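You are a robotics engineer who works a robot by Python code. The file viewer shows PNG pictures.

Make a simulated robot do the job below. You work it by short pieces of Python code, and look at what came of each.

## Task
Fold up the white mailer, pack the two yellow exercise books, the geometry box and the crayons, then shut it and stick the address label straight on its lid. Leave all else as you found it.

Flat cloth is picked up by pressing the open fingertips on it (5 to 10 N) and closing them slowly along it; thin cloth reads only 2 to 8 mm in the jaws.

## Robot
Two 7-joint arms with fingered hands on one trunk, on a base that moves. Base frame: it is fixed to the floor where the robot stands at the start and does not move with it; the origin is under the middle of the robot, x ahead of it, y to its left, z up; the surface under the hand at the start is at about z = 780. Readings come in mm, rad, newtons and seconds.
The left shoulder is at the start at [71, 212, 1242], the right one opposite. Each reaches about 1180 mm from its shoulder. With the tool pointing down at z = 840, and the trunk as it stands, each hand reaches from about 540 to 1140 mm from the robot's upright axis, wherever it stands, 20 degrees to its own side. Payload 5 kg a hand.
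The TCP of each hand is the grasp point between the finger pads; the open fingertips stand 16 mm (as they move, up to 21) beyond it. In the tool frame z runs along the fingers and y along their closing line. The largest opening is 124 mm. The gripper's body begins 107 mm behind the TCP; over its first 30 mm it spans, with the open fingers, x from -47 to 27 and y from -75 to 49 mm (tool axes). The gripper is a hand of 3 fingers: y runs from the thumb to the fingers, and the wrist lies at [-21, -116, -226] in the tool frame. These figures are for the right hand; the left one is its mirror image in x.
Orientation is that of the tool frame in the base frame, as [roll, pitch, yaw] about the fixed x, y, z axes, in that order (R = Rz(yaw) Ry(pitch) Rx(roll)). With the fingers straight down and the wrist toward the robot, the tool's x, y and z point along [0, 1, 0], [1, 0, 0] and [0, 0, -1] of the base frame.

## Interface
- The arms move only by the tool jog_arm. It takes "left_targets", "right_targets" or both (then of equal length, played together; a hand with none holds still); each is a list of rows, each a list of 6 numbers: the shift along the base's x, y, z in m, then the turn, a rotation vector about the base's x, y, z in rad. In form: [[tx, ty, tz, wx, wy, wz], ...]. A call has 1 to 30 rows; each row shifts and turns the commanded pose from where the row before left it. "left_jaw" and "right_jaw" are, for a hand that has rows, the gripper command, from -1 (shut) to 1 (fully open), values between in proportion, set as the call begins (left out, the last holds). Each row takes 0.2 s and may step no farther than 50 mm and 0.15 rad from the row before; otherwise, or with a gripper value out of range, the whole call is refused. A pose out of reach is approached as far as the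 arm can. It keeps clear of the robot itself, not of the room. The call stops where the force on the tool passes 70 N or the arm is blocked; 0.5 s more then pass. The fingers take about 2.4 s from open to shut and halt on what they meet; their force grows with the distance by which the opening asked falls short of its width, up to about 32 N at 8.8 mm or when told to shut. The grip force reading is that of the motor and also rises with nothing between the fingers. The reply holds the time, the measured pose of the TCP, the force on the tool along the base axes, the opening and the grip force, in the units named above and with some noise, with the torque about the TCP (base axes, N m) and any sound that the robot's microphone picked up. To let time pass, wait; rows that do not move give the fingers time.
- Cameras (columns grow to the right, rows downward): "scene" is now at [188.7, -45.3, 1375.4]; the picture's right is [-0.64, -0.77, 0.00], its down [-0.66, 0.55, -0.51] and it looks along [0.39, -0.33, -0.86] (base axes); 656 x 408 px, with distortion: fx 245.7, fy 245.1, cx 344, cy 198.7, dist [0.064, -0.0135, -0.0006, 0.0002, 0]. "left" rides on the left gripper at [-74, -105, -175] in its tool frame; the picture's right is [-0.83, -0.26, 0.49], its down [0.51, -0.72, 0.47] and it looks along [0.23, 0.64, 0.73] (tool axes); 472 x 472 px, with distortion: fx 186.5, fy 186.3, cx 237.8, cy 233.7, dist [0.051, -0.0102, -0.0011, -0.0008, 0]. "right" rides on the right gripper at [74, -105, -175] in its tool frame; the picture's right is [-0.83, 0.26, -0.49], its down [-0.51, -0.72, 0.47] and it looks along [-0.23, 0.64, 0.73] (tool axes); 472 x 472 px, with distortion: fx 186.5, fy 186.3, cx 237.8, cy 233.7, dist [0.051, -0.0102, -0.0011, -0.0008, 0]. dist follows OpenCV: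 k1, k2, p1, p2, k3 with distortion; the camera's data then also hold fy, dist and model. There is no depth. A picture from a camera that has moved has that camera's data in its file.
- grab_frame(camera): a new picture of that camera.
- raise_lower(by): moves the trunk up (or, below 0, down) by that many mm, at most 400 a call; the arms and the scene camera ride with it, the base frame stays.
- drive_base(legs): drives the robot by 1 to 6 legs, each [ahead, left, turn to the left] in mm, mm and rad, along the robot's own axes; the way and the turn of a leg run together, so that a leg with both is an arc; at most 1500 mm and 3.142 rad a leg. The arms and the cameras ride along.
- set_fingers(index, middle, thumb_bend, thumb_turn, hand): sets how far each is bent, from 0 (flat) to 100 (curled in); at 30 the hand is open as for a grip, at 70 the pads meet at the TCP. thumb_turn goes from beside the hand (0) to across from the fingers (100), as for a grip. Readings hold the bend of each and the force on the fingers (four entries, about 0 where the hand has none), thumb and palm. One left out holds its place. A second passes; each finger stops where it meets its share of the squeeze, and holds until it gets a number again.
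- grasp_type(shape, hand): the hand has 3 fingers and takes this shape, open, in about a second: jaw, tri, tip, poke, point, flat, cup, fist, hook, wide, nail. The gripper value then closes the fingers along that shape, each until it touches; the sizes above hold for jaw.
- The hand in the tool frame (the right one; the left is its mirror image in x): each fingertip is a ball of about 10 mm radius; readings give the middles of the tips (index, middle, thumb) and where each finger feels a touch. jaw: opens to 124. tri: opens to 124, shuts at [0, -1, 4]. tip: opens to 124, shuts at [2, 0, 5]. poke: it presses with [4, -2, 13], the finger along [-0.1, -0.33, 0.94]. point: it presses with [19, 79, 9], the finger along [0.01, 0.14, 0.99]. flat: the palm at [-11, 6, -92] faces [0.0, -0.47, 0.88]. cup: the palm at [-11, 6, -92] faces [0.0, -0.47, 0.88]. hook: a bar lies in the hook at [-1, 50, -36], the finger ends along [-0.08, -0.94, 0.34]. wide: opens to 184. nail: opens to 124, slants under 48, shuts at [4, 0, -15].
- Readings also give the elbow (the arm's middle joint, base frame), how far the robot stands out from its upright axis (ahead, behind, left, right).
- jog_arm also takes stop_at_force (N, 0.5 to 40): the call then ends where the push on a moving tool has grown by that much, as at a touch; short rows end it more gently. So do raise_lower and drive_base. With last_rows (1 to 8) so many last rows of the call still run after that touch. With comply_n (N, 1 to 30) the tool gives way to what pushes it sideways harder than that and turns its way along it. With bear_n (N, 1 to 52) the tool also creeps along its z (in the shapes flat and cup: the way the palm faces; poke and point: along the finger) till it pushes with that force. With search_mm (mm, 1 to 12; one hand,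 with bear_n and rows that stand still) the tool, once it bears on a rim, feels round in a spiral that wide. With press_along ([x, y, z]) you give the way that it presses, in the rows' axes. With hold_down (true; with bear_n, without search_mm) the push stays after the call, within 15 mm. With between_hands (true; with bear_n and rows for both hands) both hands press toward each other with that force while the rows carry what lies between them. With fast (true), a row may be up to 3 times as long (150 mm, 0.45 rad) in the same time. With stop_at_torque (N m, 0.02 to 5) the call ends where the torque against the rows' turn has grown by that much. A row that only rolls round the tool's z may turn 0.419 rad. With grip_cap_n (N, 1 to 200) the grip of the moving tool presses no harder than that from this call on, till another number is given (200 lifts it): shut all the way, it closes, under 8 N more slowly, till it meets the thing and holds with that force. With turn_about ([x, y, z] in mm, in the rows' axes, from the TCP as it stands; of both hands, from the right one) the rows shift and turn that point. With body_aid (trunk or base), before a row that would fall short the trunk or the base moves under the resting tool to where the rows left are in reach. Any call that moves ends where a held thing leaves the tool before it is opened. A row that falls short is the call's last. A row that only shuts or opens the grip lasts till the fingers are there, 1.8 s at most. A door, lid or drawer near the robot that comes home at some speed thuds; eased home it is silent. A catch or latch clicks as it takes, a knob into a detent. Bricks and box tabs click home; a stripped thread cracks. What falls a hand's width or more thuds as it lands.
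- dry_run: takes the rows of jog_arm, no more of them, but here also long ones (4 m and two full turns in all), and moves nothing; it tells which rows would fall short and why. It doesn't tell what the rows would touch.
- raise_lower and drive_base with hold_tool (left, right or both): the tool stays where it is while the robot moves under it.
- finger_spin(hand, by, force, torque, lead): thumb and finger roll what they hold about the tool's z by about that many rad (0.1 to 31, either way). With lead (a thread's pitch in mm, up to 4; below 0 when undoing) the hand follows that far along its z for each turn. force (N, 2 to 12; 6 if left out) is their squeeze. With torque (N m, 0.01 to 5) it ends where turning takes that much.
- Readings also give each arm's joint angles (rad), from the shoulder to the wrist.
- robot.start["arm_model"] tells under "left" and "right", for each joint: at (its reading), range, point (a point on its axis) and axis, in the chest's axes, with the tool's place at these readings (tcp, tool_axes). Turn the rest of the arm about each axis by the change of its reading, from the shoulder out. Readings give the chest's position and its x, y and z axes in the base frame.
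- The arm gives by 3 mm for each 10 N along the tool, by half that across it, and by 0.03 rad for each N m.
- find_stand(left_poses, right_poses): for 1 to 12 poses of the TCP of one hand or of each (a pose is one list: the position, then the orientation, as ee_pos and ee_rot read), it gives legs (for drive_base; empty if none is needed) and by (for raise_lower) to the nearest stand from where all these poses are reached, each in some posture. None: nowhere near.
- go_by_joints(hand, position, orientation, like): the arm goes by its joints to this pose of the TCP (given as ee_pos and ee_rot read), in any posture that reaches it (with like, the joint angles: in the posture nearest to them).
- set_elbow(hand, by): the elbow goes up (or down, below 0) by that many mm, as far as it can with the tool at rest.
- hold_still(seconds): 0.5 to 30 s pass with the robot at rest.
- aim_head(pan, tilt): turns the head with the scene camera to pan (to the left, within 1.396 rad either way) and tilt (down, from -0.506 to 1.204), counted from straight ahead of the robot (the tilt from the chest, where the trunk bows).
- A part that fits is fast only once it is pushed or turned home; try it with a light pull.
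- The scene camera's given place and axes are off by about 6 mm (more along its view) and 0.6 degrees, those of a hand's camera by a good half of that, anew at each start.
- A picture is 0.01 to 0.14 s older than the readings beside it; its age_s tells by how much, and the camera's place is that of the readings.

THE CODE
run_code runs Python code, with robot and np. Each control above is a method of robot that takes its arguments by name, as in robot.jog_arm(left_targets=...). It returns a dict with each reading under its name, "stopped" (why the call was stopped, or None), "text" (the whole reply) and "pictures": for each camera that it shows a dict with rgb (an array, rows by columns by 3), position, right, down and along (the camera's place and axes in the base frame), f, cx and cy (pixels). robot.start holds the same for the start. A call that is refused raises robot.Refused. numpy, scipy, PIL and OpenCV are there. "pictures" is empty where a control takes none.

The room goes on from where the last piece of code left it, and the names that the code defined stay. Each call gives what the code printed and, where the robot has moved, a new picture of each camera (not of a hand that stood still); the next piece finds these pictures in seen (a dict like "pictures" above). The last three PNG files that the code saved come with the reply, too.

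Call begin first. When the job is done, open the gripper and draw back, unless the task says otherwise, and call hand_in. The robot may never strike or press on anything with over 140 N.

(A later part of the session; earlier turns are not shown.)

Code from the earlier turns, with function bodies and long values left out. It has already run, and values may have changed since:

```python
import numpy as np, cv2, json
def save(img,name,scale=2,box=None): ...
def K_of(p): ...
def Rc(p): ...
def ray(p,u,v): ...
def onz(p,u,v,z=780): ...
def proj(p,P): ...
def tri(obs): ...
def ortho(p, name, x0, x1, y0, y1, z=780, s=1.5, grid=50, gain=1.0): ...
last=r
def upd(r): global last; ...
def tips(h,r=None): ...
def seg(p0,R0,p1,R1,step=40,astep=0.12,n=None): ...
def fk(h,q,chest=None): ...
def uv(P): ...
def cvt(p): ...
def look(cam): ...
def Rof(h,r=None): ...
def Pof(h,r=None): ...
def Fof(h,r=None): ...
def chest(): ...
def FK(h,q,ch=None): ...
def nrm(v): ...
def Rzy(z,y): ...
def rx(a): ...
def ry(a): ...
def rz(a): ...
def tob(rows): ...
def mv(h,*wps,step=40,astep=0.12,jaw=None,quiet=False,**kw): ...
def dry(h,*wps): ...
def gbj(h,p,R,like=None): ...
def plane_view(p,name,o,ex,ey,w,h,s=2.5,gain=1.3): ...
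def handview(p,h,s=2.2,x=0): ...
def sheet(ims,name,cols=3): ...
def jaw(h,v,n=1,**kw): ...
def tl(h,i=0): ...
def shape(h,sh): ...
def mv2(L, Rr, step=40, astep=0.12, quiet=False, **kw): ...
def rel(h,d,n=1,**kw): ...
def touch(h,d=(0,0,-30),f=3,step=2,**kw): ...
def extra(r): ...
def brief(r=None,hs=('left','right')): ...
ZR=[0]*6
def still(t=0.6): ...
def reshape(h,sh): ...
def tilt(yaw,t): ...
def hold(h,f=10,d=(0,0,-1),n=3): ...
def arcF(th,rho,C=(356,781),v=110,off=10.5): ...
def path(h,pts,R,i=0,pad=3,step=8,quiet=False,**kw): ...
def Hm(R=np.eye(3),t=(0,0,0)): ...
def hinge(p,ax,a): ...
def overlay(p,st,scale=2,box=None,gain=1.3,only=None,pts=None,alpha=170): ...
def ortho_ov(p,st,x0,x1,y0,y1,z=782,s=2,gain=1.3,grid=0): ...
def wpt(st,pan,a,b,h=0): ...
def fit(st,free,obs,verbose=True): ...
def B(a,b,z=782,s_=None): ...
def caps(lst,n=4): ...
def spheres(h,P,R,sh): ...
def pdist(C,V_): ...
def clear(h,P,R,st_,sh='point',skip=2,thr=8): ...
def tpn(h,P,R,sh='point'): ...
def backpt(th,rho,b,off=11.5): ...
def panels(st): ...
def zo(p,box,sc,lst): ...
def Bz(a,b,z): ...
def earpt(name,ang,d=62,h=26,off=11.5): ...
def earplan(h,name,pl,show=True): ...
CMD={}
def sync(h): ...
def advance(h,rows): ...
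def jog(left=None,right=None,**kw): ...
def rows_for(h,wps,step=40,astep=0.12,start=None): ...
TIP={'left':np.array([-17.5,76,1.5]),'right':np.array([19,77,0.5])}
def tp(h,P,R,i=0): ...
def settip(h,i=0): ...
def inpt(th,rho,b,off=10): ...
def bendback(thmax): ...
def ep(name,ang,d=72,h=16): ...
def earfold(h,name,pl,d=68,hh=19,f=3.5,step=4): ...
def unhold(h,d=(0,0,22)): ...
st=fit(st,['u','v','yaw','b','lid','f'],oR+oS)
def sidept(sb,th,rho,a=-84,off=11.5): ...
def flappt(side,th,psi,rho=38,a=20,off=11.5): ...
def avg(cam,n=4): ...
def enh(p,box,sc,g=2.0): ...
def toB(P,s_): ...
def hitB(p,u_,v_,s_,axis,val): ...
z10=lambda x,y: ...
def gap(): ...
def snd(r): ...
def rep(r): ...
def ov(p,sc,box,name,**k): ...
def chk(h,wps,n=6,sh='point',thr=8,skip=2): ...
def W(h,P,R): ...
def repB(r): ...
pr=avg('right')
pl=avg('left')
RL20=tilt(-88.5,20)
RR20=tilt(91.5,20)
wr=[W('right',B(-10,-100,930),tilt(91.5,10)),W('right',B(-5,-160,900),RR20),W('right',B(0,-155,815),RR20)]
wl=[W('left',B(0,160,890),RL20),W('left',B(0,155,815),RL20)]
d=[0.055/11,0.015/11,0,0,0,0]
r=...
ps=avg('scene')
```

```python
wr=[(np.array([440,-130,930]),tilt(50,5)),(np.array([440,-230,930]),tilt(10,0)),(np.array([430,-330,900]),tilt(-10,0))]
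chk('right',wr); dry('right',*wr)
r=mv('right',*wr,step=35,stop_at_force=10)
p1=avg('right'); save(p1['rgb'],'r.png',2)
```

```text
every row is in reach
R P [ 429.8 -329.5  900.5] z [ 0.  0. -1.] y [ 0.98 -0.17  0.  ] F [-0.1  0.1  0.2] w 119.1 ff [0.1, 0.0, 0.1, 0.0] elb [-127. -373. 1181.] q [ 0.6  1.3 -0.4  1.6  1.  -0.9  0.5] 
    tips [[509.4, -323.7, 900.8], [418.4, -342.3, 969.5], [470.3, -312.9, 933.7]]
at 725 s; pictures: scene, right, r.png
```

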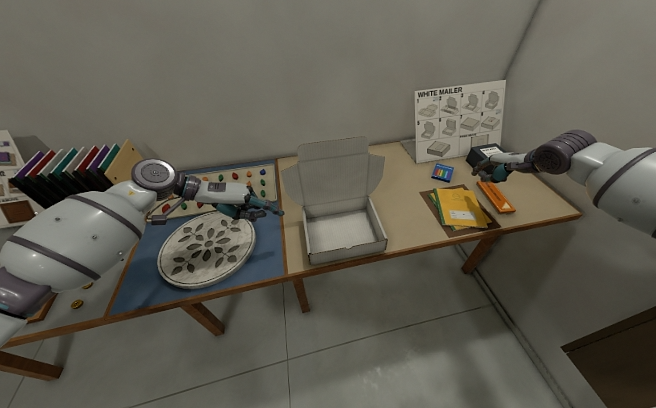

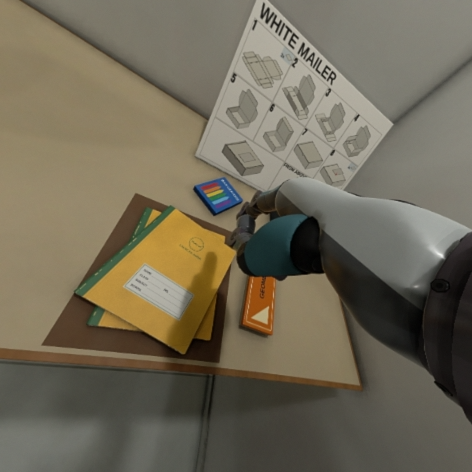

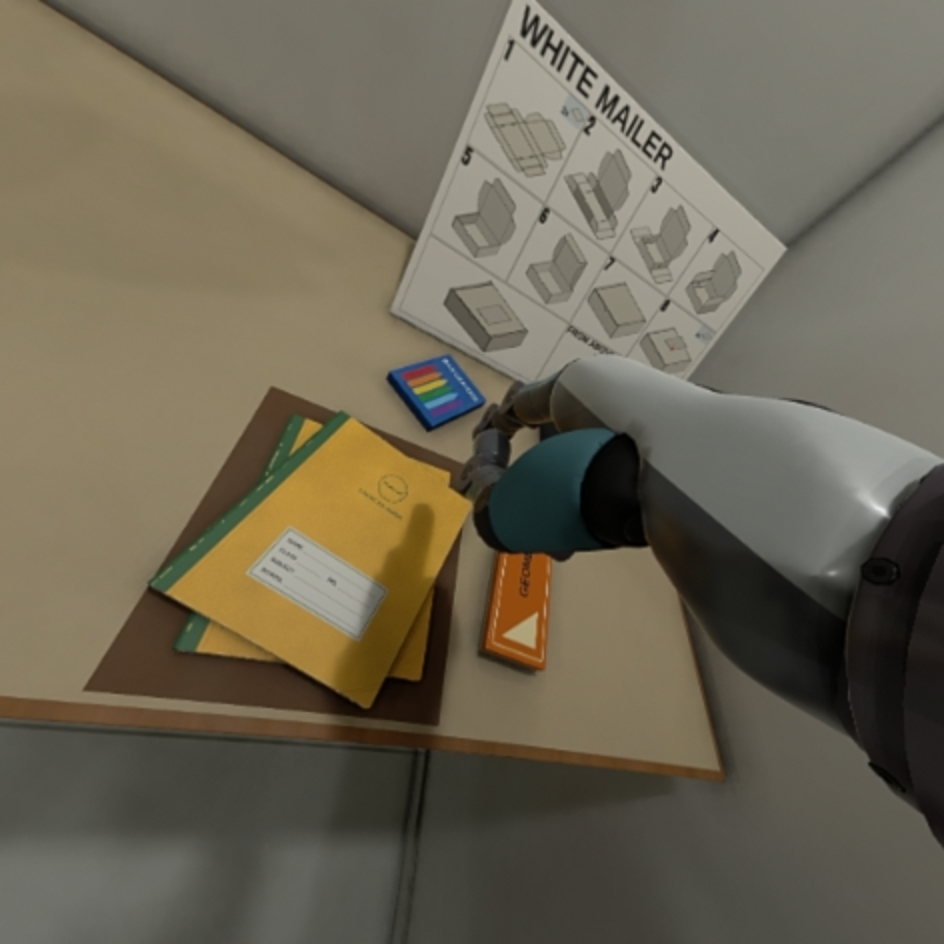

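```python
print([l for l in last['text'].split('\n') if 'lean' in l or 'touch' in l or 'stop' in l])
r=upd(robot.set_elbow(hand='right',by=-120)); brief()
o=ortho(p1,'o.png',320,760,-560,-140,z=792,s=2.4,grid=50,gain=1.2)
save(p1['rgb'],'r.png',5,box=(60,190,300,370))
```

```text
['stops so far: 2']
L P [449.1 431.5 907.2] z [ 0.01 -0.34 -0.94] y [ 0.02 -0.94  0.34] F [ 0.  -0.5  0.1] w 0.0 ff [0.1, 0.0, 0.0, 0.0] elb [  68.  819. 1075.] q [ 1.1  0.8 -0.8  1.5 -1.2  1.1  1.9] 
    tips [[432.2, 356.9, 933.9], [462.3, 464.2, 968.8], [426.7, 407.3, 949.3]] 
R P [ 429.2 -330.5  901.8] z [ 0.  0. -1.] y [ 0.98 -0.17  0.  ] F [0.7 0.5 0.4] w 119.1 ff [0.0, 0.0, 0.0, 0.0] elb [-129. -331. 1068.] q [ 0.5  1.  -0.   1.6  0.9 -1.1  0.3] 
    tips [[508.8, -324.6, 902.1], [417.8, -343.2, 970.8], [469.7, -313.8, 935.0]]
at 727 s; pictures: scene, o.png, r.png
```

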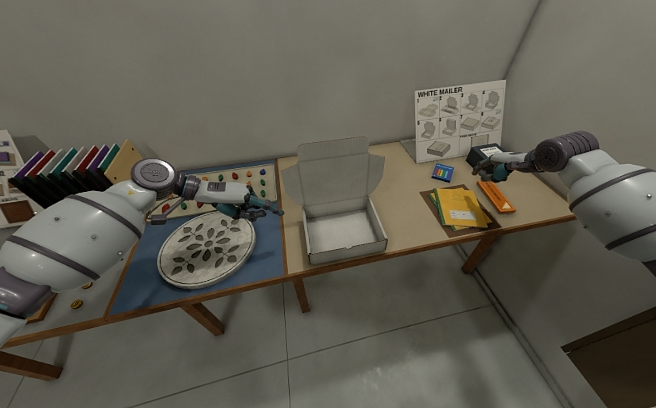

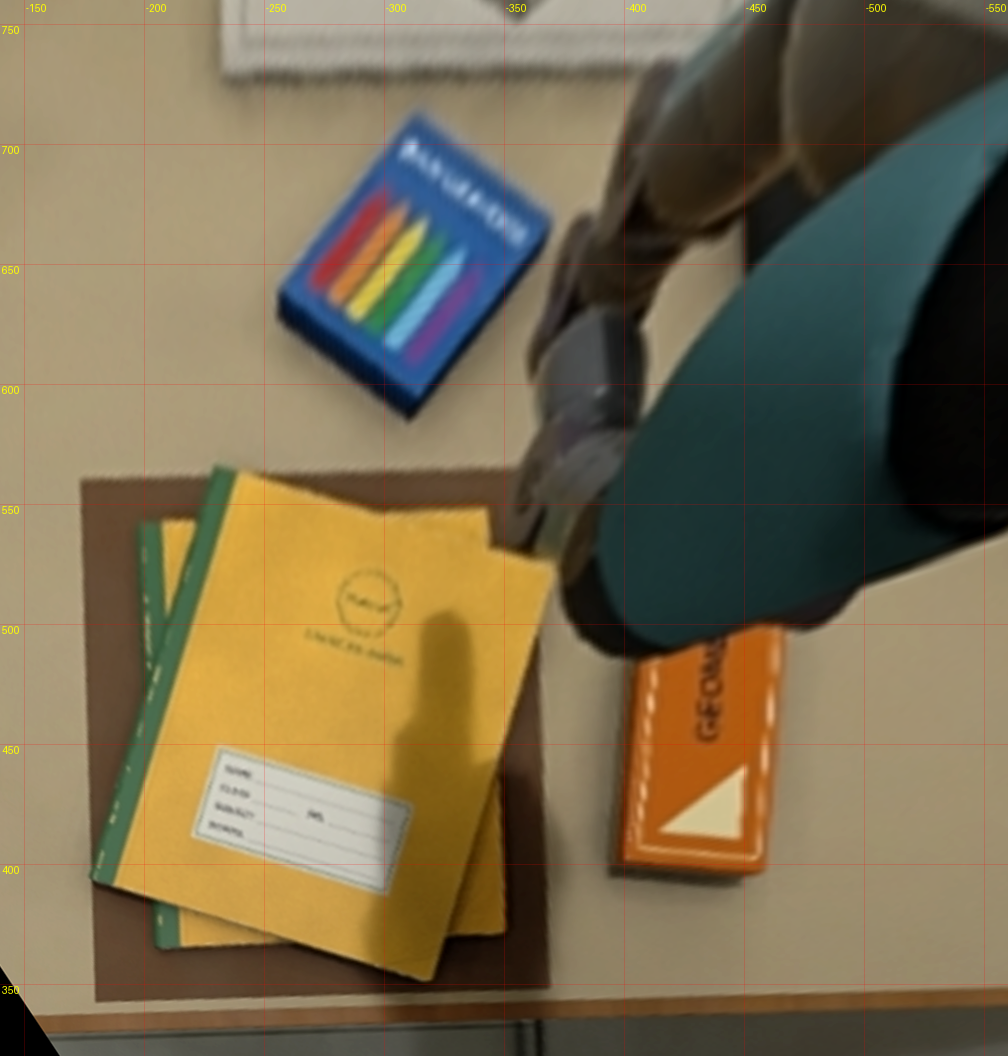

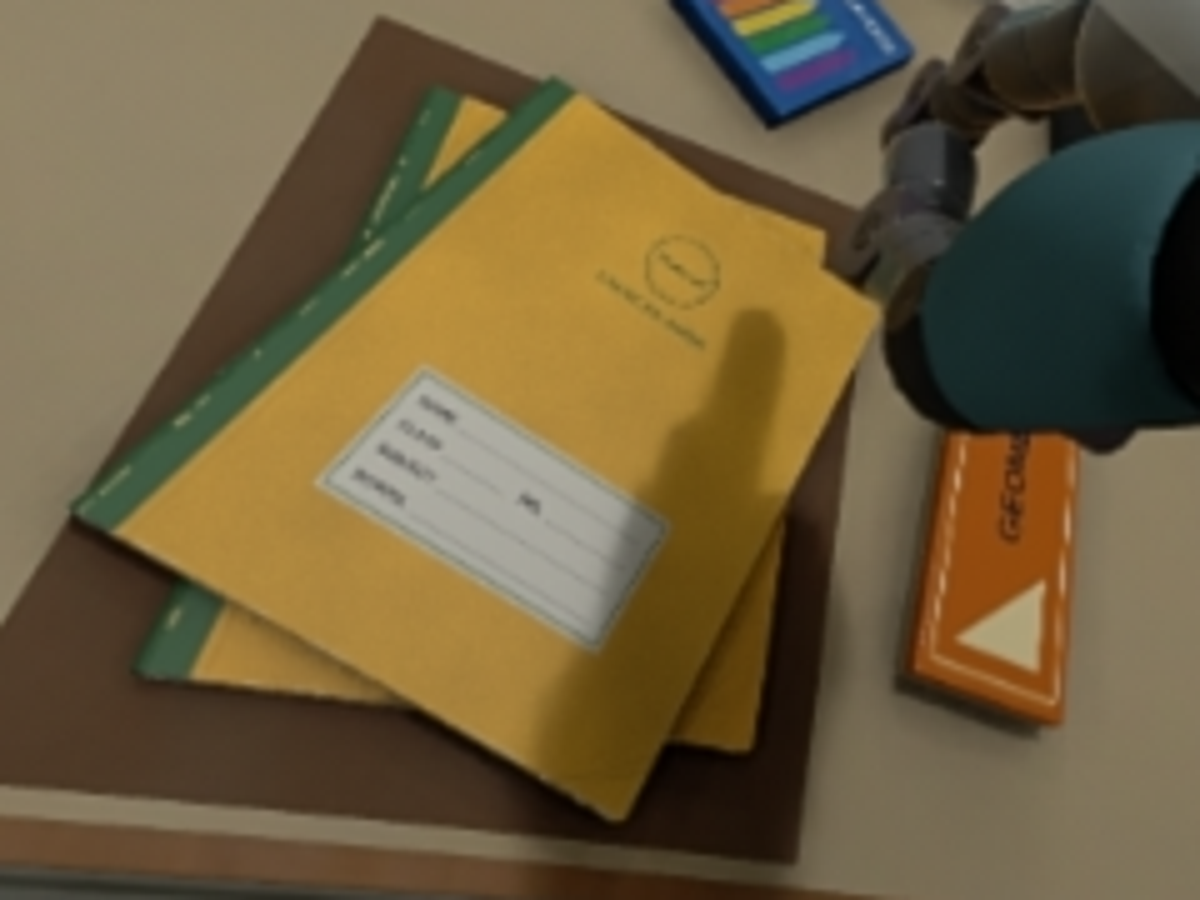

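```python
sync('right')
r=shape('right','jaw'); r=jaw('right',0.0,n=1); still(0.6); brief(hs=('right',)); print(last['right_fingertips'])
bc=np.array([459,-274.5]); by=-16.6
d=np.array([np.cos(np.radians(by)),np.sin(np.radians(by))])
g=bc+d*25
Rb=tilt(by,0)
r=mv('right',(np.array([g[0],g[1],830]),Rb),step=20,stop_at_force=4)
r=touch('right',(0,0,-30),f=3); print(last['right_fingertips'])
```

```text
R P [ 429.3 -330.2  901.3] z [ 0.  0. -1.] y [ 0.98 -0.17  0.  ] F [ 0.1 -0.2  0.3] w 61.7 ff [0.0, 0.0, 0.0, 0.0] elb [-129. -331. 1068.] q [ 0.5  1.  -0.   1.6  0.9 -1.1  0.3] 
    tips [[470.7, -328.4, 896.3], [466.5, -352.4, 896.1], [387.3, -323.2, 897.8]] 
[[9.0, 40.5, 5.1], [-15.4, 40.5, 5.2], [-0.4, -42.5, 3.4]]
R P [ 483.3 -281.8  829.8] z [-0.  0. -1.] y [ 0.96 -0.28 -0.  ] F [-0.1 -0.1  0.6] w 61.7 ff [0.0, 0.0, 0.1, 0.0] elb [ -72. -272. 1017.] q [ 0.6  0.8 -0.2  1.5  0.6 -1.1  0.4] 
    tips [[524.7, -284.5, 824.7], [517.8, -307.9, 824.6], [442.4, -270.2, 826.4]] 
STOPPED: stopped in row 13 (right hand): the force on the tool changed by as much as was asked; the commanded pose now 
R P [ 483.8 -282.7  807.5] z [-0.  0. -1.] y [ 0.96 -0.28 -0.  ] F [-0.6  0.6  0. ] w 61.7 ff [0.3, 0.0, 0.0, 0.1] elb [ -78. -269. 1011.] q [ 0.6  0.8 -0.2  1.5  0.6 -1.1  0.4] 
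    tips [[525.2, -285.5, 802.4], [518.4, -308.9, 802.3], [442.9, -271.1, 804.1]] touch [[528.9, -281.4, 791.1], None, None]
[[9.0, 40.5, 5.1], [-15.4, 40.5, 5.2], [-0.4, -42.5, 3.4]]
at 738 s; pictures: scene, right
```

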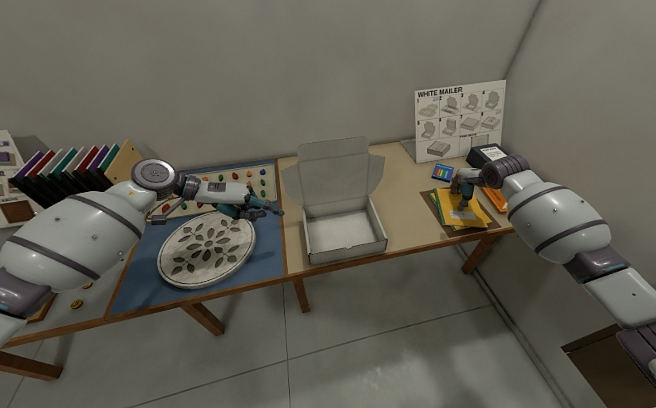

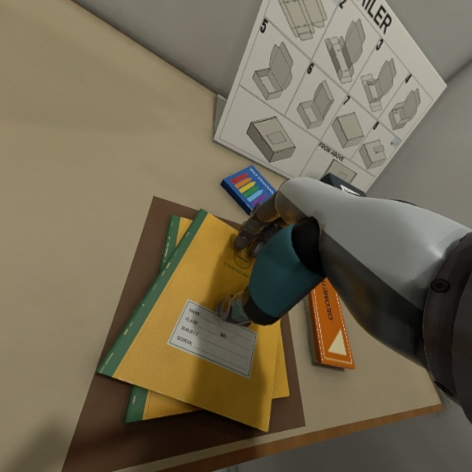

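```python
sync('right')
P,R=CMD['right']
r=mv('right',(P,tilt(by,1.3)),quiet=True)
r=jog(right=[ZR]*4,bear_n=4); brief(hs=('right',))
r=jog(right=[[-0.005,0,0,0,0,0]]*6+[ZR],bear_n=4); brief(hs=('right',))
p=avg('right'); ortho(p,'o.png',260,620,-480,-120,z=791.5,s=2.4,grid=50,gain=1.2);
```

```text
R P [ 482.9 -280.5  807.9] z [ 0.02  0.   -1.  ] y [ 0.96 -0.29  0.02] F [-0.3 -0.1  3.1] w 62.4 ff [0.0, 0.0, 4.1, 0.0] elb [ -83. -266. 1006.] q [ 0.6  0.8 -0.2  1.5  0.6 -1.1  0.4] 
    tips [[525.0, -283.7, 803.8], [517.4, -306.9, 803.3], [443.3, -268.6, 803.8]] touch [None, None, [439.6, -262.7, 790.7]]
R P [ 455.1 -280.6  808. ] z [ 0.02 -0.   -1.  ] y [ 0.96 -0.29  0.02] F [1.8 0.4 3.7] w 62.3 ff [0.0, 0.1, 3.6, 0.0] elb [-110. -276. 1009.] q [ 0.5  0.8 -0.1  1.6  0.6 -1.1  0.4] 
    tips [[497.2, -283.7, 804.0], [489.6, -306.9, 803.5], [414.7, -268.0, 803.0]] touch [None, None, [411.9, -263.1, 791.5]]
at 741 s; pictures: scene, right, o.png
```

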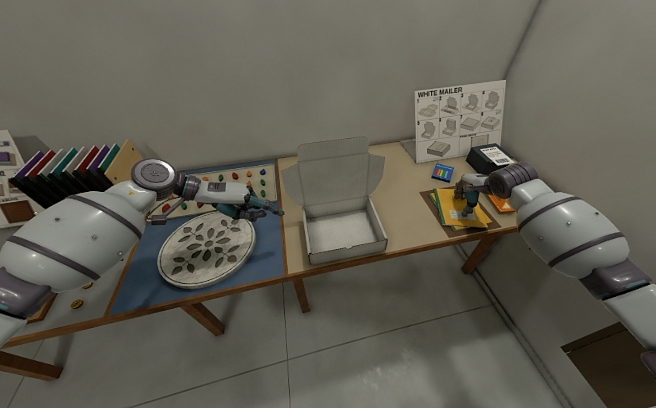

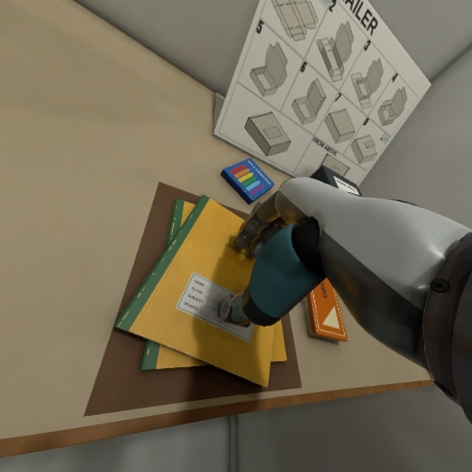

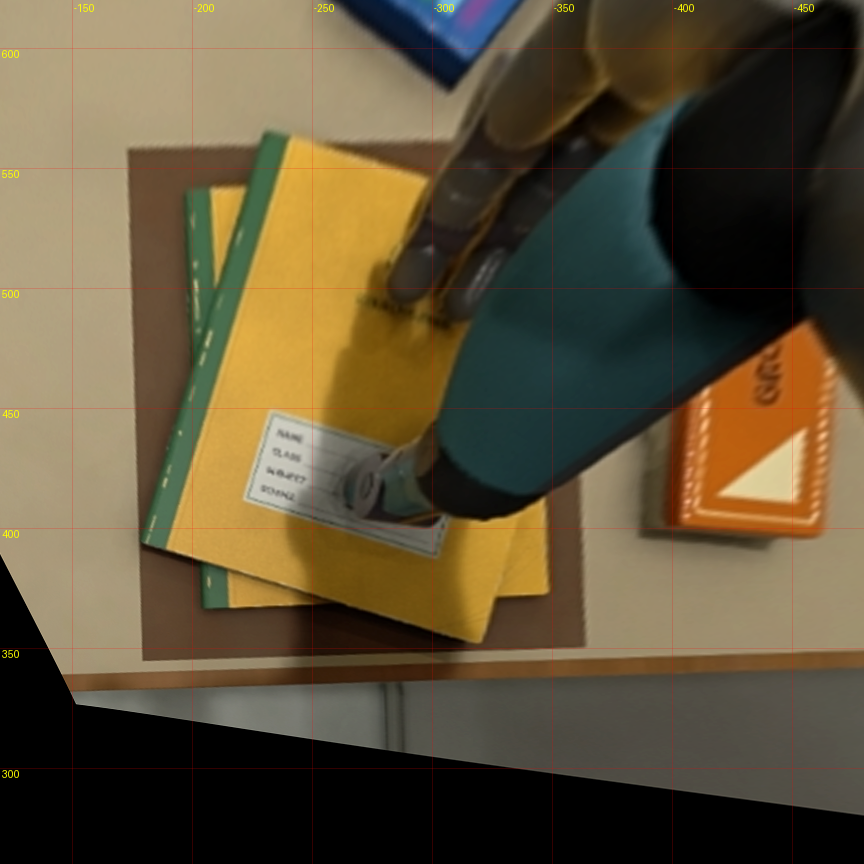

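```python
r=jog(right=[ZR]*4,bear_n=12); brief(hs=('right',))
for i in range(2):
    r=jog(right=[[-0.003,0,0,0,0,0]]*4+[ZR]*3,bear_n=12); brief(hs=('right',))
p=avg('right'); ortho(p,'o.png',260,620,-480,-120,z=791.5,s=2.4,grid=50,gain=1.2);
```

```text
R P [ 456.  -280.5  807.8] z [ 0.01  0.   -1.  ] y [ 0.96 -0.29  0.01] F [1.7 0.3 9.2] w 63.1 ff [0.0, 0.0, 12.5, 0.0] elb [-107. -279. 1009.] q [ 0.5  0.8 -0.1  1.6  0.6 -1.1  0.4] 
    tips [[498.1, -283.7, 803.5], [490.4, -306.8, 802.9], [415.5, -267.9, 803.2]] touch [None, None, [411.6, -261.8, 791.9]]
R P [ 442.5 -280.2  806.7] z [ 0.02  0.   -1.  ] y [ 0.96 -0.29  0.02] F [ 4.3  0.5 11.7] w 62.8 ff [0.0, 0.0, 11.2, 0.1] elb [-119. -282. 1009.] q [ 0.5  0.9 -0.1  1.6  0.6 -1.1  0.4] 
    tips [[484.7, -283.4, 802.6], [477.0, -306.5, 802.1], [401.7, -268.4, 803.5]] touch [None, None, [399.7, -261.1, 790.0]]
R P [ 430.5 -280.3  807.1] z [ 0.01 -0.   -1.  ] y [ 0.96 -0.29  0.01] F [ 4.1 -0.1 13. ] w 63.5 ff [0.0, 0.1, 11.8, 0.1] elb [-130. -288. 1014.] q [ 0.4  0.9 -0.1  1.6  0.6 -1.1  0.5] 
    tips [[472.6, -283.6, 802.8], [464.9, -306.7, 802.3], [390.2, -268.5, 802.4]] touch [None, None, [386.4, -261.2, 790.3]]
at 745 s; pictures: scene, right, o.png
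```

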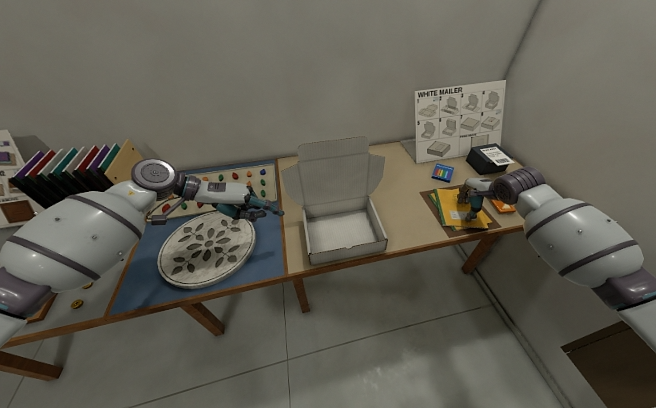

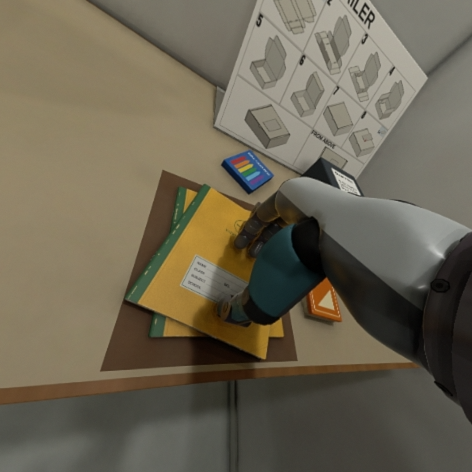

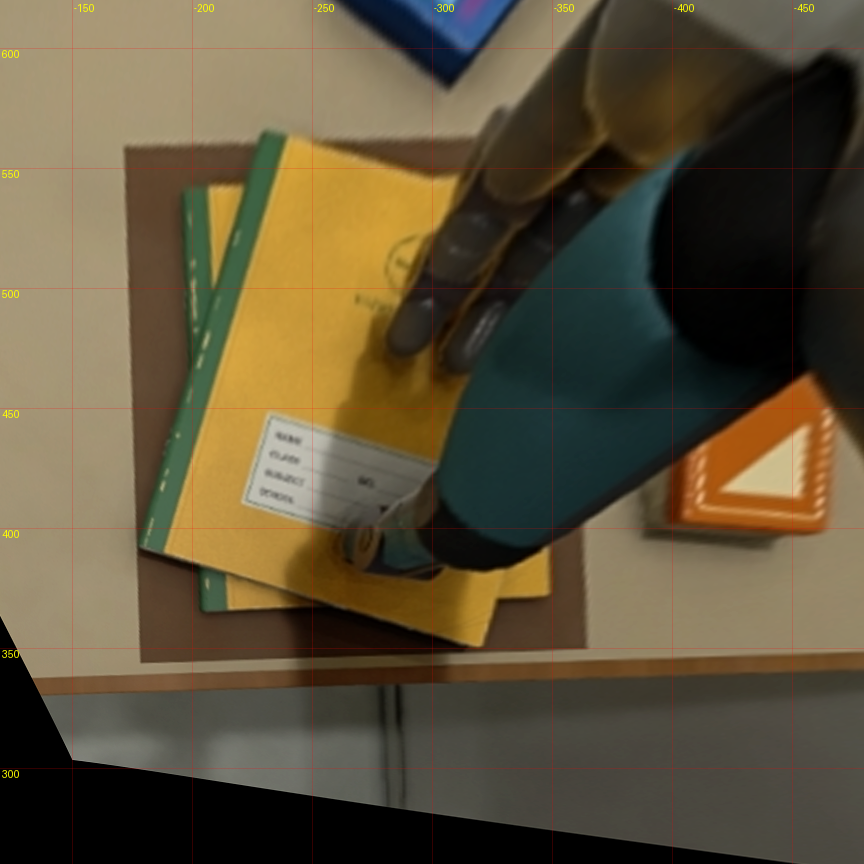

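```python
r=unhold('right',(0,0,25)); sync('right')
r=rel('right',(0,0,25),1)
r=upd(robot.set_fingers(index=27,middle=27,thumb_bend=100,thumb_turn=86,hand='right')); still(0.6)
ft=np.array(last['right_fingertips']); print(ft)
TIP['right']=(ft[0]+ft[1])/2
g=bc+d*35
Rb=tilt(by,25)
r=mv('right',W('right',(g[0],g[1],860),Rb),step=20,stop_at_force=5,quiet=True)
r=path('right',[(g[0],g[1],812)],Rb,step=10,stop_at_force=3,quiet=True)
r=touch('right',(0,0,-16),f=2.5); print(last['right_fingertips'],last['right_touch'])
```

```text
[[  8.7  75.1   3. ]
 [-16.3  78.    5.4]
 [ 30.2  41.9 -42.4]]
STOPPED: stopped in row 8 (right hand): the force on the tool changed by as much as was asked; the commanded pose now l
R P [ 425.1 -258.9  769.9] z [ 0.41 -0.12 -0.9 ] y [ 0.86 -0.26  0.43] F [-0.2 -0.1  1.3] w 55.4 ff [0.1, 1.4, 0.0, 0.0] elb [-218. -213.  938.] q [ 0.2  0.6  0.1  1.7  0.1 -0.6  0.6] 
    tips [[496.7, -271.2, 803.5], [490.0, -294.7, 799.5], [455.6, -223.5, 835.4]] touch [None, [490.0, -294.0, 790.7], None]
[[9.0, 79.5, 0.7], [-15.5, 78.2, 4.4], [43.0, 45.2, -50.8]] [None, [-14.8, 74.2, 12.2], None]
at 756 s; pictures: scene, right
```

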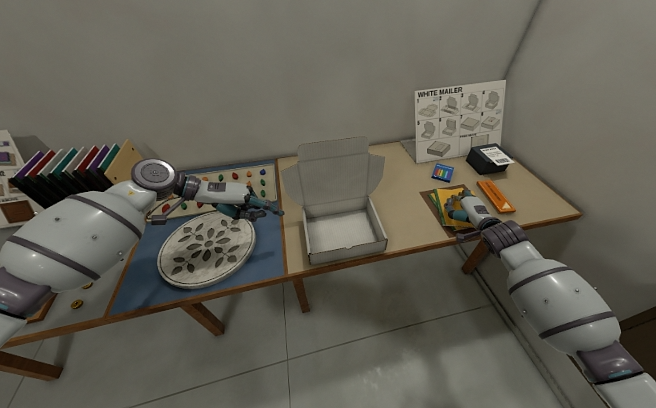

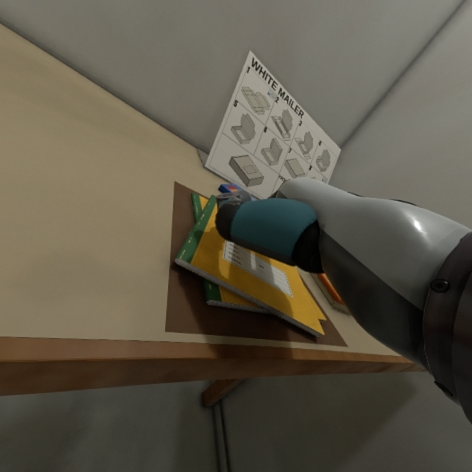

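```python
r=upd(robot.set_fingers(index=29,hand='right')); still(0.5); print(last['right_fingertips'])
r=jog(right=[ZR]*4,bear_n=6,press_along=[0,0,-1]); brief(hs=('right',))
r=jog(right=[[-0.004,0,0,0,0,0]]*5+[ZR]*3,bear_n=6,press_along=[0,0,-1]); brief(hs=('right',))
p=avg('right'); ortho(p,'o.png',260,620,-480,-120,z=791.5,s=2.4,grid=50,gain=1.2);
```

```text
[[9.5, 74.6, 2.3], [-16.3, 80.0, 4.1], [43.0, 45.2, -50.8]]
R P [ 426.7 -260.9  769.8] z [ 0.42 -0.12 -0.9 ] y [ 0.86 -0.26  0.44] F [0.5 0.2 4.6] w 54.4 ff [5.7, 0.8, 0.0, 0.0] elb [-218. -212.  932.] q [ 0.2  0.6  0.1  1.7  0.1 -0.6  0.6] 
    tips [[493.1, -270.4, 798.0], [489.6, -295.9, 799.6], [456.3, -225.1, 835.5]] touch [[493.3, -270.7, 791.2], [489.8, -295.9, 790.3], None]
R P [ 406.7 -259.5  769.1] z [ 0.42 -0.12 -0.9 ] y [ 0.86 -0.25  0.44] F [1.  0.6 7.4] w 56.1 ff [3.8, 1.2, 0.0, 0.0] elb [-233. -208.  935.] q [ 0.1  0.6  0.1  1.8  0.1 -0.6  0.6] 
    tips [[473.9, -272.2, 798.8], [473.4, -297.3, 800.6], [436.4, -223.5, 834.6]] touch [[473.4, -271.3, 792.5], [473.8, -296.1, 792.1], None]
at 761 s; pictures: scene, right, o.png
```

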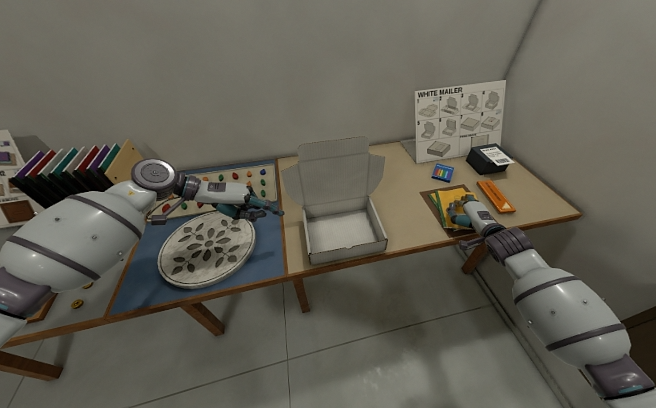

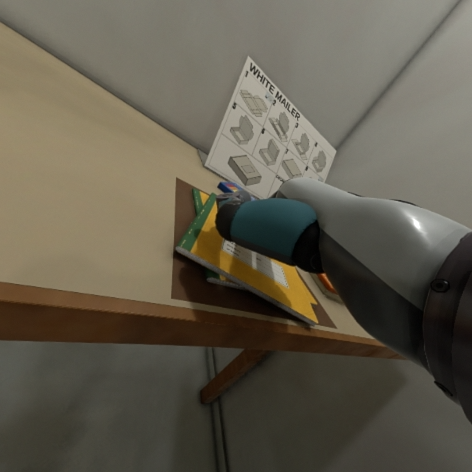

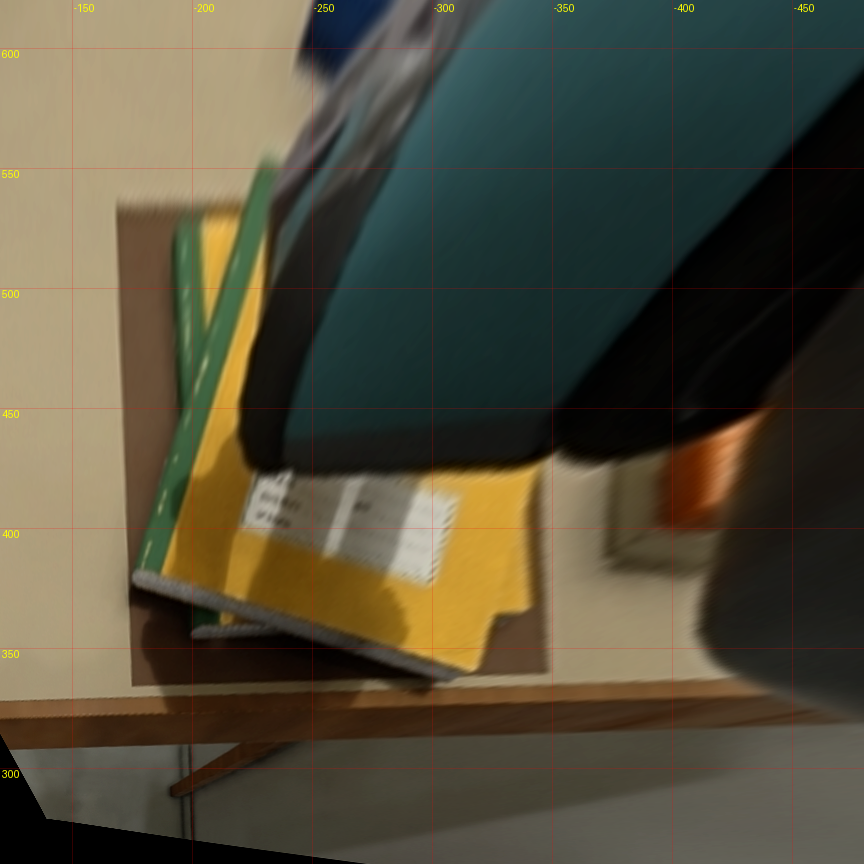

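```python
sync('right')
ft=np.array(last['right_fingertips']); TIP['right']=(ft[0]+ft[1])/2
P,R=CMD['right']; t0=P+R@TIP['right']; print(t0)
r=path('right',[t0+np.array([-45,0,0])],rz(np.radians(5))@R if abs(rz(1.0)[0,0]-np.cos(1.0))<1e-6 else rz(5)@R,step=4,bear_n=7,press_along=[0,0,-1])
p=avg('right'); ortho(p,'o.png',260,620,-480,-120,z=791.5,s=2.4,grid=50,gain=1.2); print(rz(1.0)[0,0])
```

```text
[ 473.64  -284.767  799.666]
R P [ 359.2 -264.9  769.5] z [ 0.44 -0.09 -0.89] y [ 0.88 -0.18  0.45] F [0.  0.9 7.3] w 55.4 ff [1.6, 6.5, 0.0, 0.1] elb [-288. -241.  968.] q [-0.   0.7  0.2  1.8  0.2 -0.5  0.6] 
    tips [[427.2, -270.0, 800.1], [424.7, -300.0, 799.4], [385.0, -226.2, 835.1]] touch [[427.5, -269.3, 791.7], [424.6, -300.7, 792.1], None]
0.9998476951563913
at 765 s; pictures: scene, right, o.png
```

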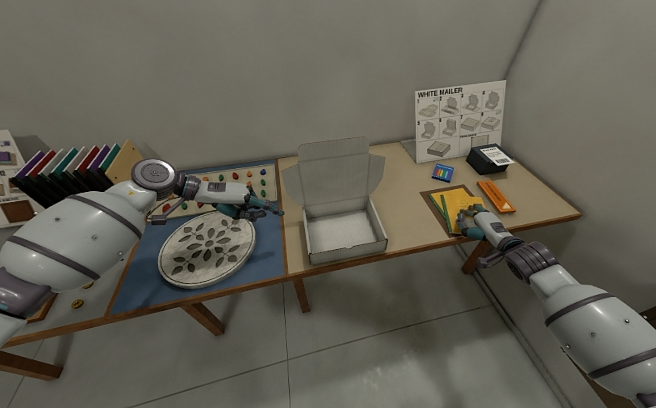

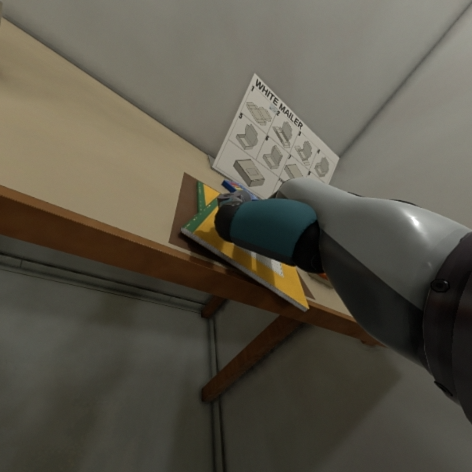

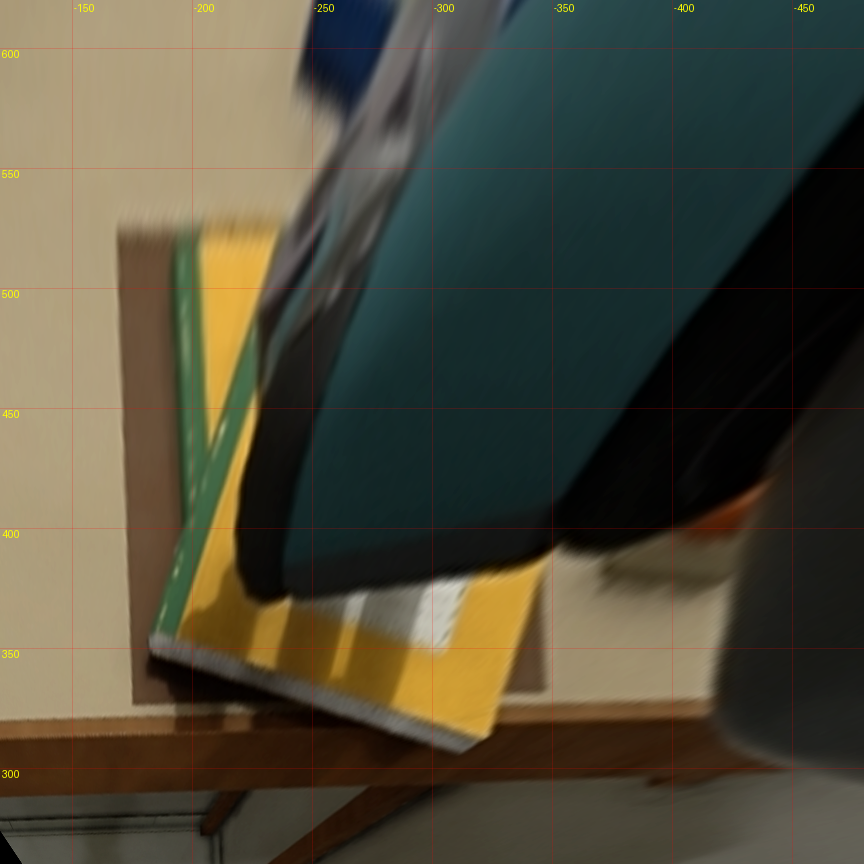

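```python
r=unhold('right',(0,0,12)); sync('right')
ft=np.array(last['right_fingertips']); TIP['right']=(ft[0]+ft[1])/2; print(ft)
Rb=tilt(-14,27)
r=path('right',[(450,-288,815),(482,-292,812),(482,-292,804)],Rb,step=10,stop_at_force=3,quiet=True)
r=jog(right=[ZR]*4,bear_n=9,press_along=[0,0,-1]); brief(hs=('right',))
sync('right'); P,R=CMD['right']; t0=P+R@TIP['right']; print(t0)
r=path('right',[t0+np.array([-42,4,0])],rz(4)@R,step=3,bear_n=9,press_along=[0,0,-1])
p=avg('right'); ortho(p,'o.png',260,620,-480,-120,z=791.5,s=2.4,grid=50,gain=1.2);
ps=avg('scene'); ortho(ps,'s.png',260,620,-480,-120,z=791.5,s=2.4,grid=50,gain=1.2);
```

```text
[[  9.3  73.4   3.1]
 [-16.   78.9   4. ]
 [ 43.   45.2 -50.8]]
R P [ 417.9 -272.8  765.4] z [ 0.46 -0.12 -0.88] y [ 0.86 -0.21  0.47] F [-0.3 -0.2  3.5] w 55.0 ff [3.1, 3.9, 0.0, 0.0] elb [-230. -224.  944.] q [ 0.1  0.7  0.1  1.7  0.2 -0.5  0.5] 
    tips [[484.7, -280.8, 798.9], [482.3, -304.1, 798.8], [443.9, -234.6, 831.3]] touch [[485.3, -280.2, 791.4], [482.6, -304.1, 790.1], None]
[ 483.936 -292.542  798.163]
R P [ 372.9 -274.6  766.8] z [ 0.48 -0.09 -0.87] y [ 0.86 -0.16  0.49] F [ 1.8 -1.4  9.3] w 54.0 ff [6.9, 8.0, 0.0, 0.1] elb [-275. -238.  969.] q [ 0.   0.7  0.1  1.8  0.2 -0.4  0.5] 
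    tips [[438.2, -276.7, 798.2], [439.1, -297.3, 798.9], [395.2, -235.0, 833.2]] touch [[438.0, -276.5, 791.1], [438.9, -298.3, 791.7], None]
at 776 s; pictures: scene, right, o.png, s.png
```

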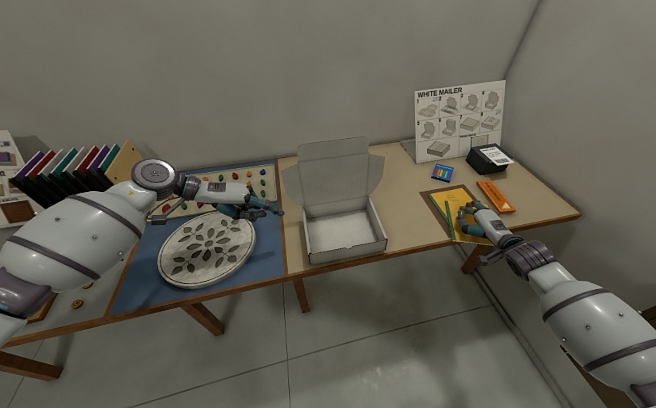

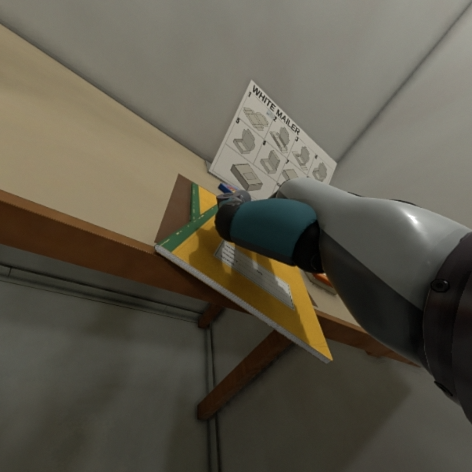

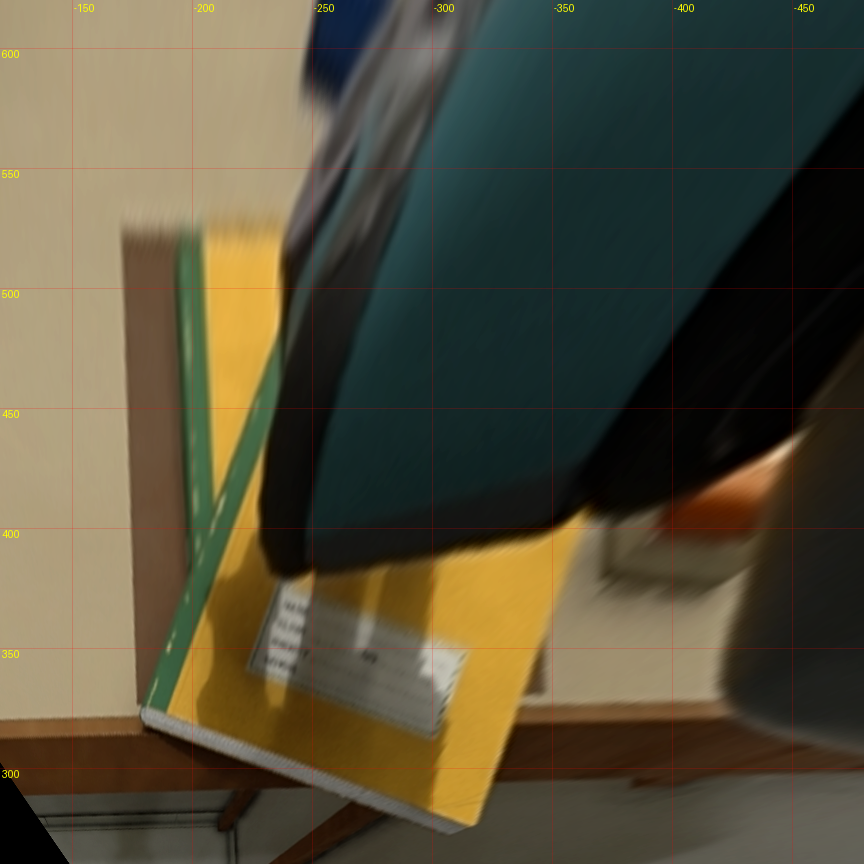

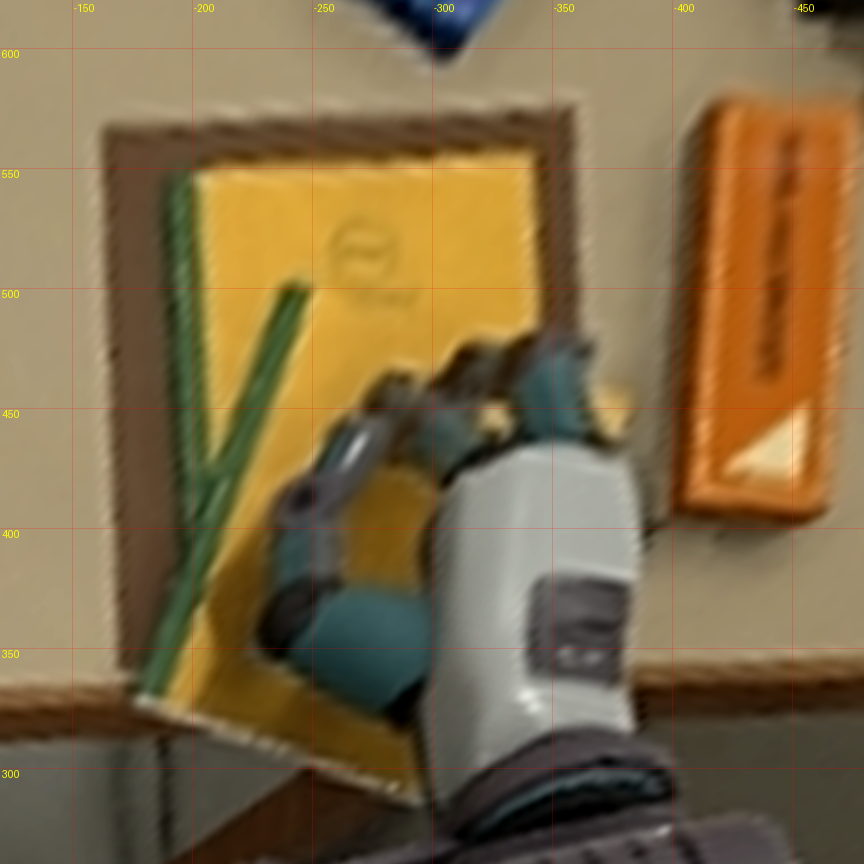

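```python
r=jog(right=[[-0.003,0,0,0,0,0]]*3+[ZR]*2,bear_n=9,press_along=[0,0,-1])
r=unhold('right',(0,0,15)); sync('right')
r=mv('right',(np.array([370,-300,900]),tilt(-15,0)),step=25,stop_at_force=6)
r=shape('right','jaw')
p=avg('right'); ortho(p,'o.png',240,600,-480,-120,z=791.5,s=2.4,grid=50,gain=1.2);
print(robot.start['arm_model']['right'])
```

```text
R P [ 367.7 -299.3  901.1] z [-0.   -0.01 -1.  ] y [ 0.97 -0.26 -0.  ] F [0.4 0.2 0.9] w 55.1 ff [0.0, 0.0, 0.0, 0.0] elb [-187. -364. 1127.] q [ 0.2  1.2  0.   1.9  0.8 -1.   0.6] 
    tips [[440.8, -310.5, 897.6], [440.3, -334.4, 897.4], [422.5, -269.1, 951.6]] 
{'at': [0.78819, 2.36946, -1.10776, 2.31535, 1.65038, -0.00716, 0.24539], 'range': [[-1.15192, 2.96706], [-0.40143, 2.56563], [-2.56563, 2.56563], [0.03491, 2.51327], [-2.86234, 2.86234], [-2.00713, 2.00713], [-3.00197, 3.00197]], 'point': [[20.0, -128.0, 0.0], [20.0, -211.7, 0.0], [-52.9, -311.9, 72.5], [-195.8, -568.5, 237.2], [-63.4, -602.4, 186.4], [207.2, -601.9, 56.3], [256.6, -601.9, 32.2]], 'axis': [[0.0, -1.0, 0.0], [-0.7051, 0.0, -0.7091], [-0.508, -0.6977, 0.5051], [0.4098, 0.32, 0.8542], [0.9014, 0.0014, -0.433], [0.1067, -0.9699, 0.219], [0.8984, -0.0003, -0.4393]], 'slides': [False, False, False, False, False, False, False], 'tcp': [412.6, -580.7, -92.2], 'tool_axes': [[0.0, 1.0, -0.0008], [0.8915, 0.0004, 0.4531], [0.4531, -0.0007, -0.8915]]}
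at 786 s; pictures: scene, right, o.png
```

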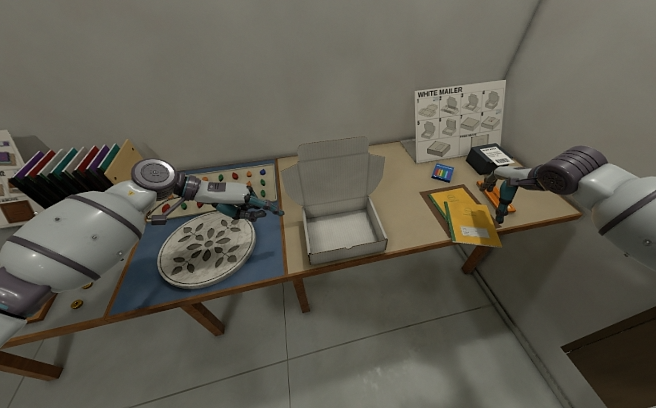

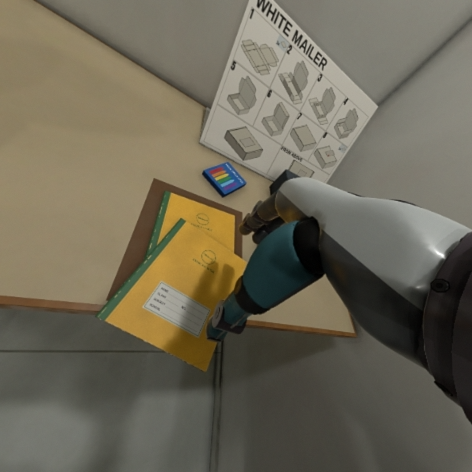

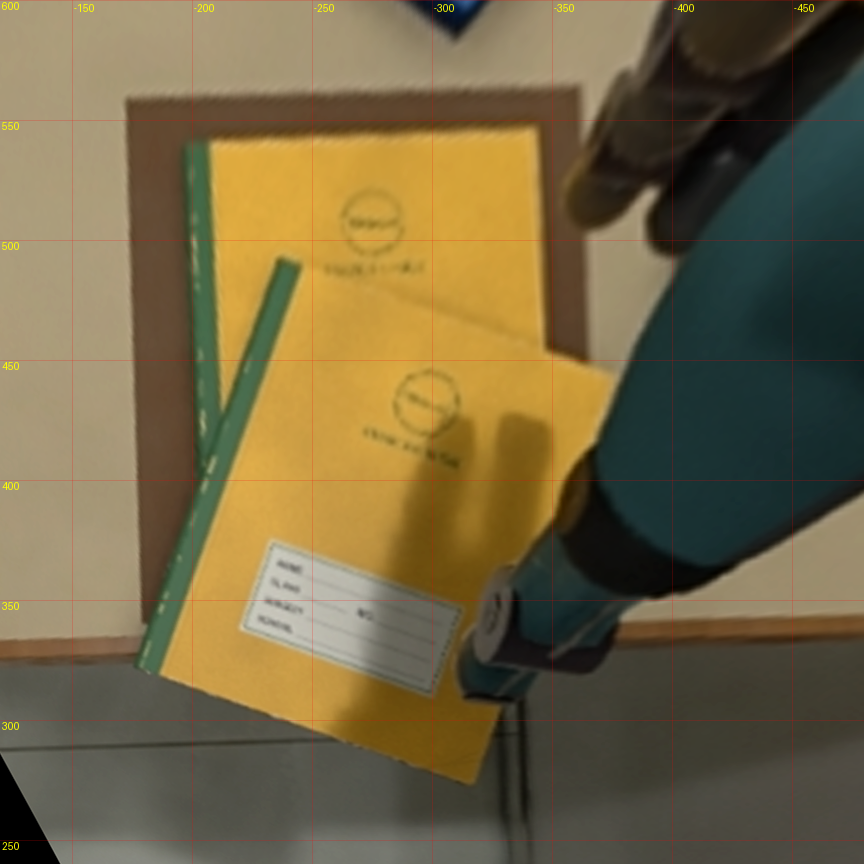

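```python
sync('right')
by=-19.3; d=np.array([np.cos(np.radians(by)),np.sin(np.radians(by)),0]); rt=np.array([d[1],-d[0],0])
G=np.array([297.5,-246.8,788.7])+rt*32+d*19; print(G)
Rg=tilt(by,90)
w1=[(np.array([330,-220,900]),tilt(-15,20)),(np.array([250,-240,860]),tilt(by,55)),(G-d*75+[0,0,15],tilt(by,85)),(G-d*55,Rg)]
dry('right',*w1)
w2=[(G,Rg),(G+[0,0,130],Rg),(np.array([330,-130,950]),tilt(20,75)),(np.array([400,0,950]),tilt(60,62)),(np.array([437,110,940]),tilt(91.6,55)),(np.array([437,160,875]),tilt(91.6,55))]
dry('right',*(w1+w2[:2]))
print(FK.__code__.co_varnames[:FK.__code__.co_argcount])
```

```text
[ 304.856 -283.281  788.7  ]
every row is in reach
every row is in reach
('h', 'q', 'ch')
at 786 s; pictures: scene
```

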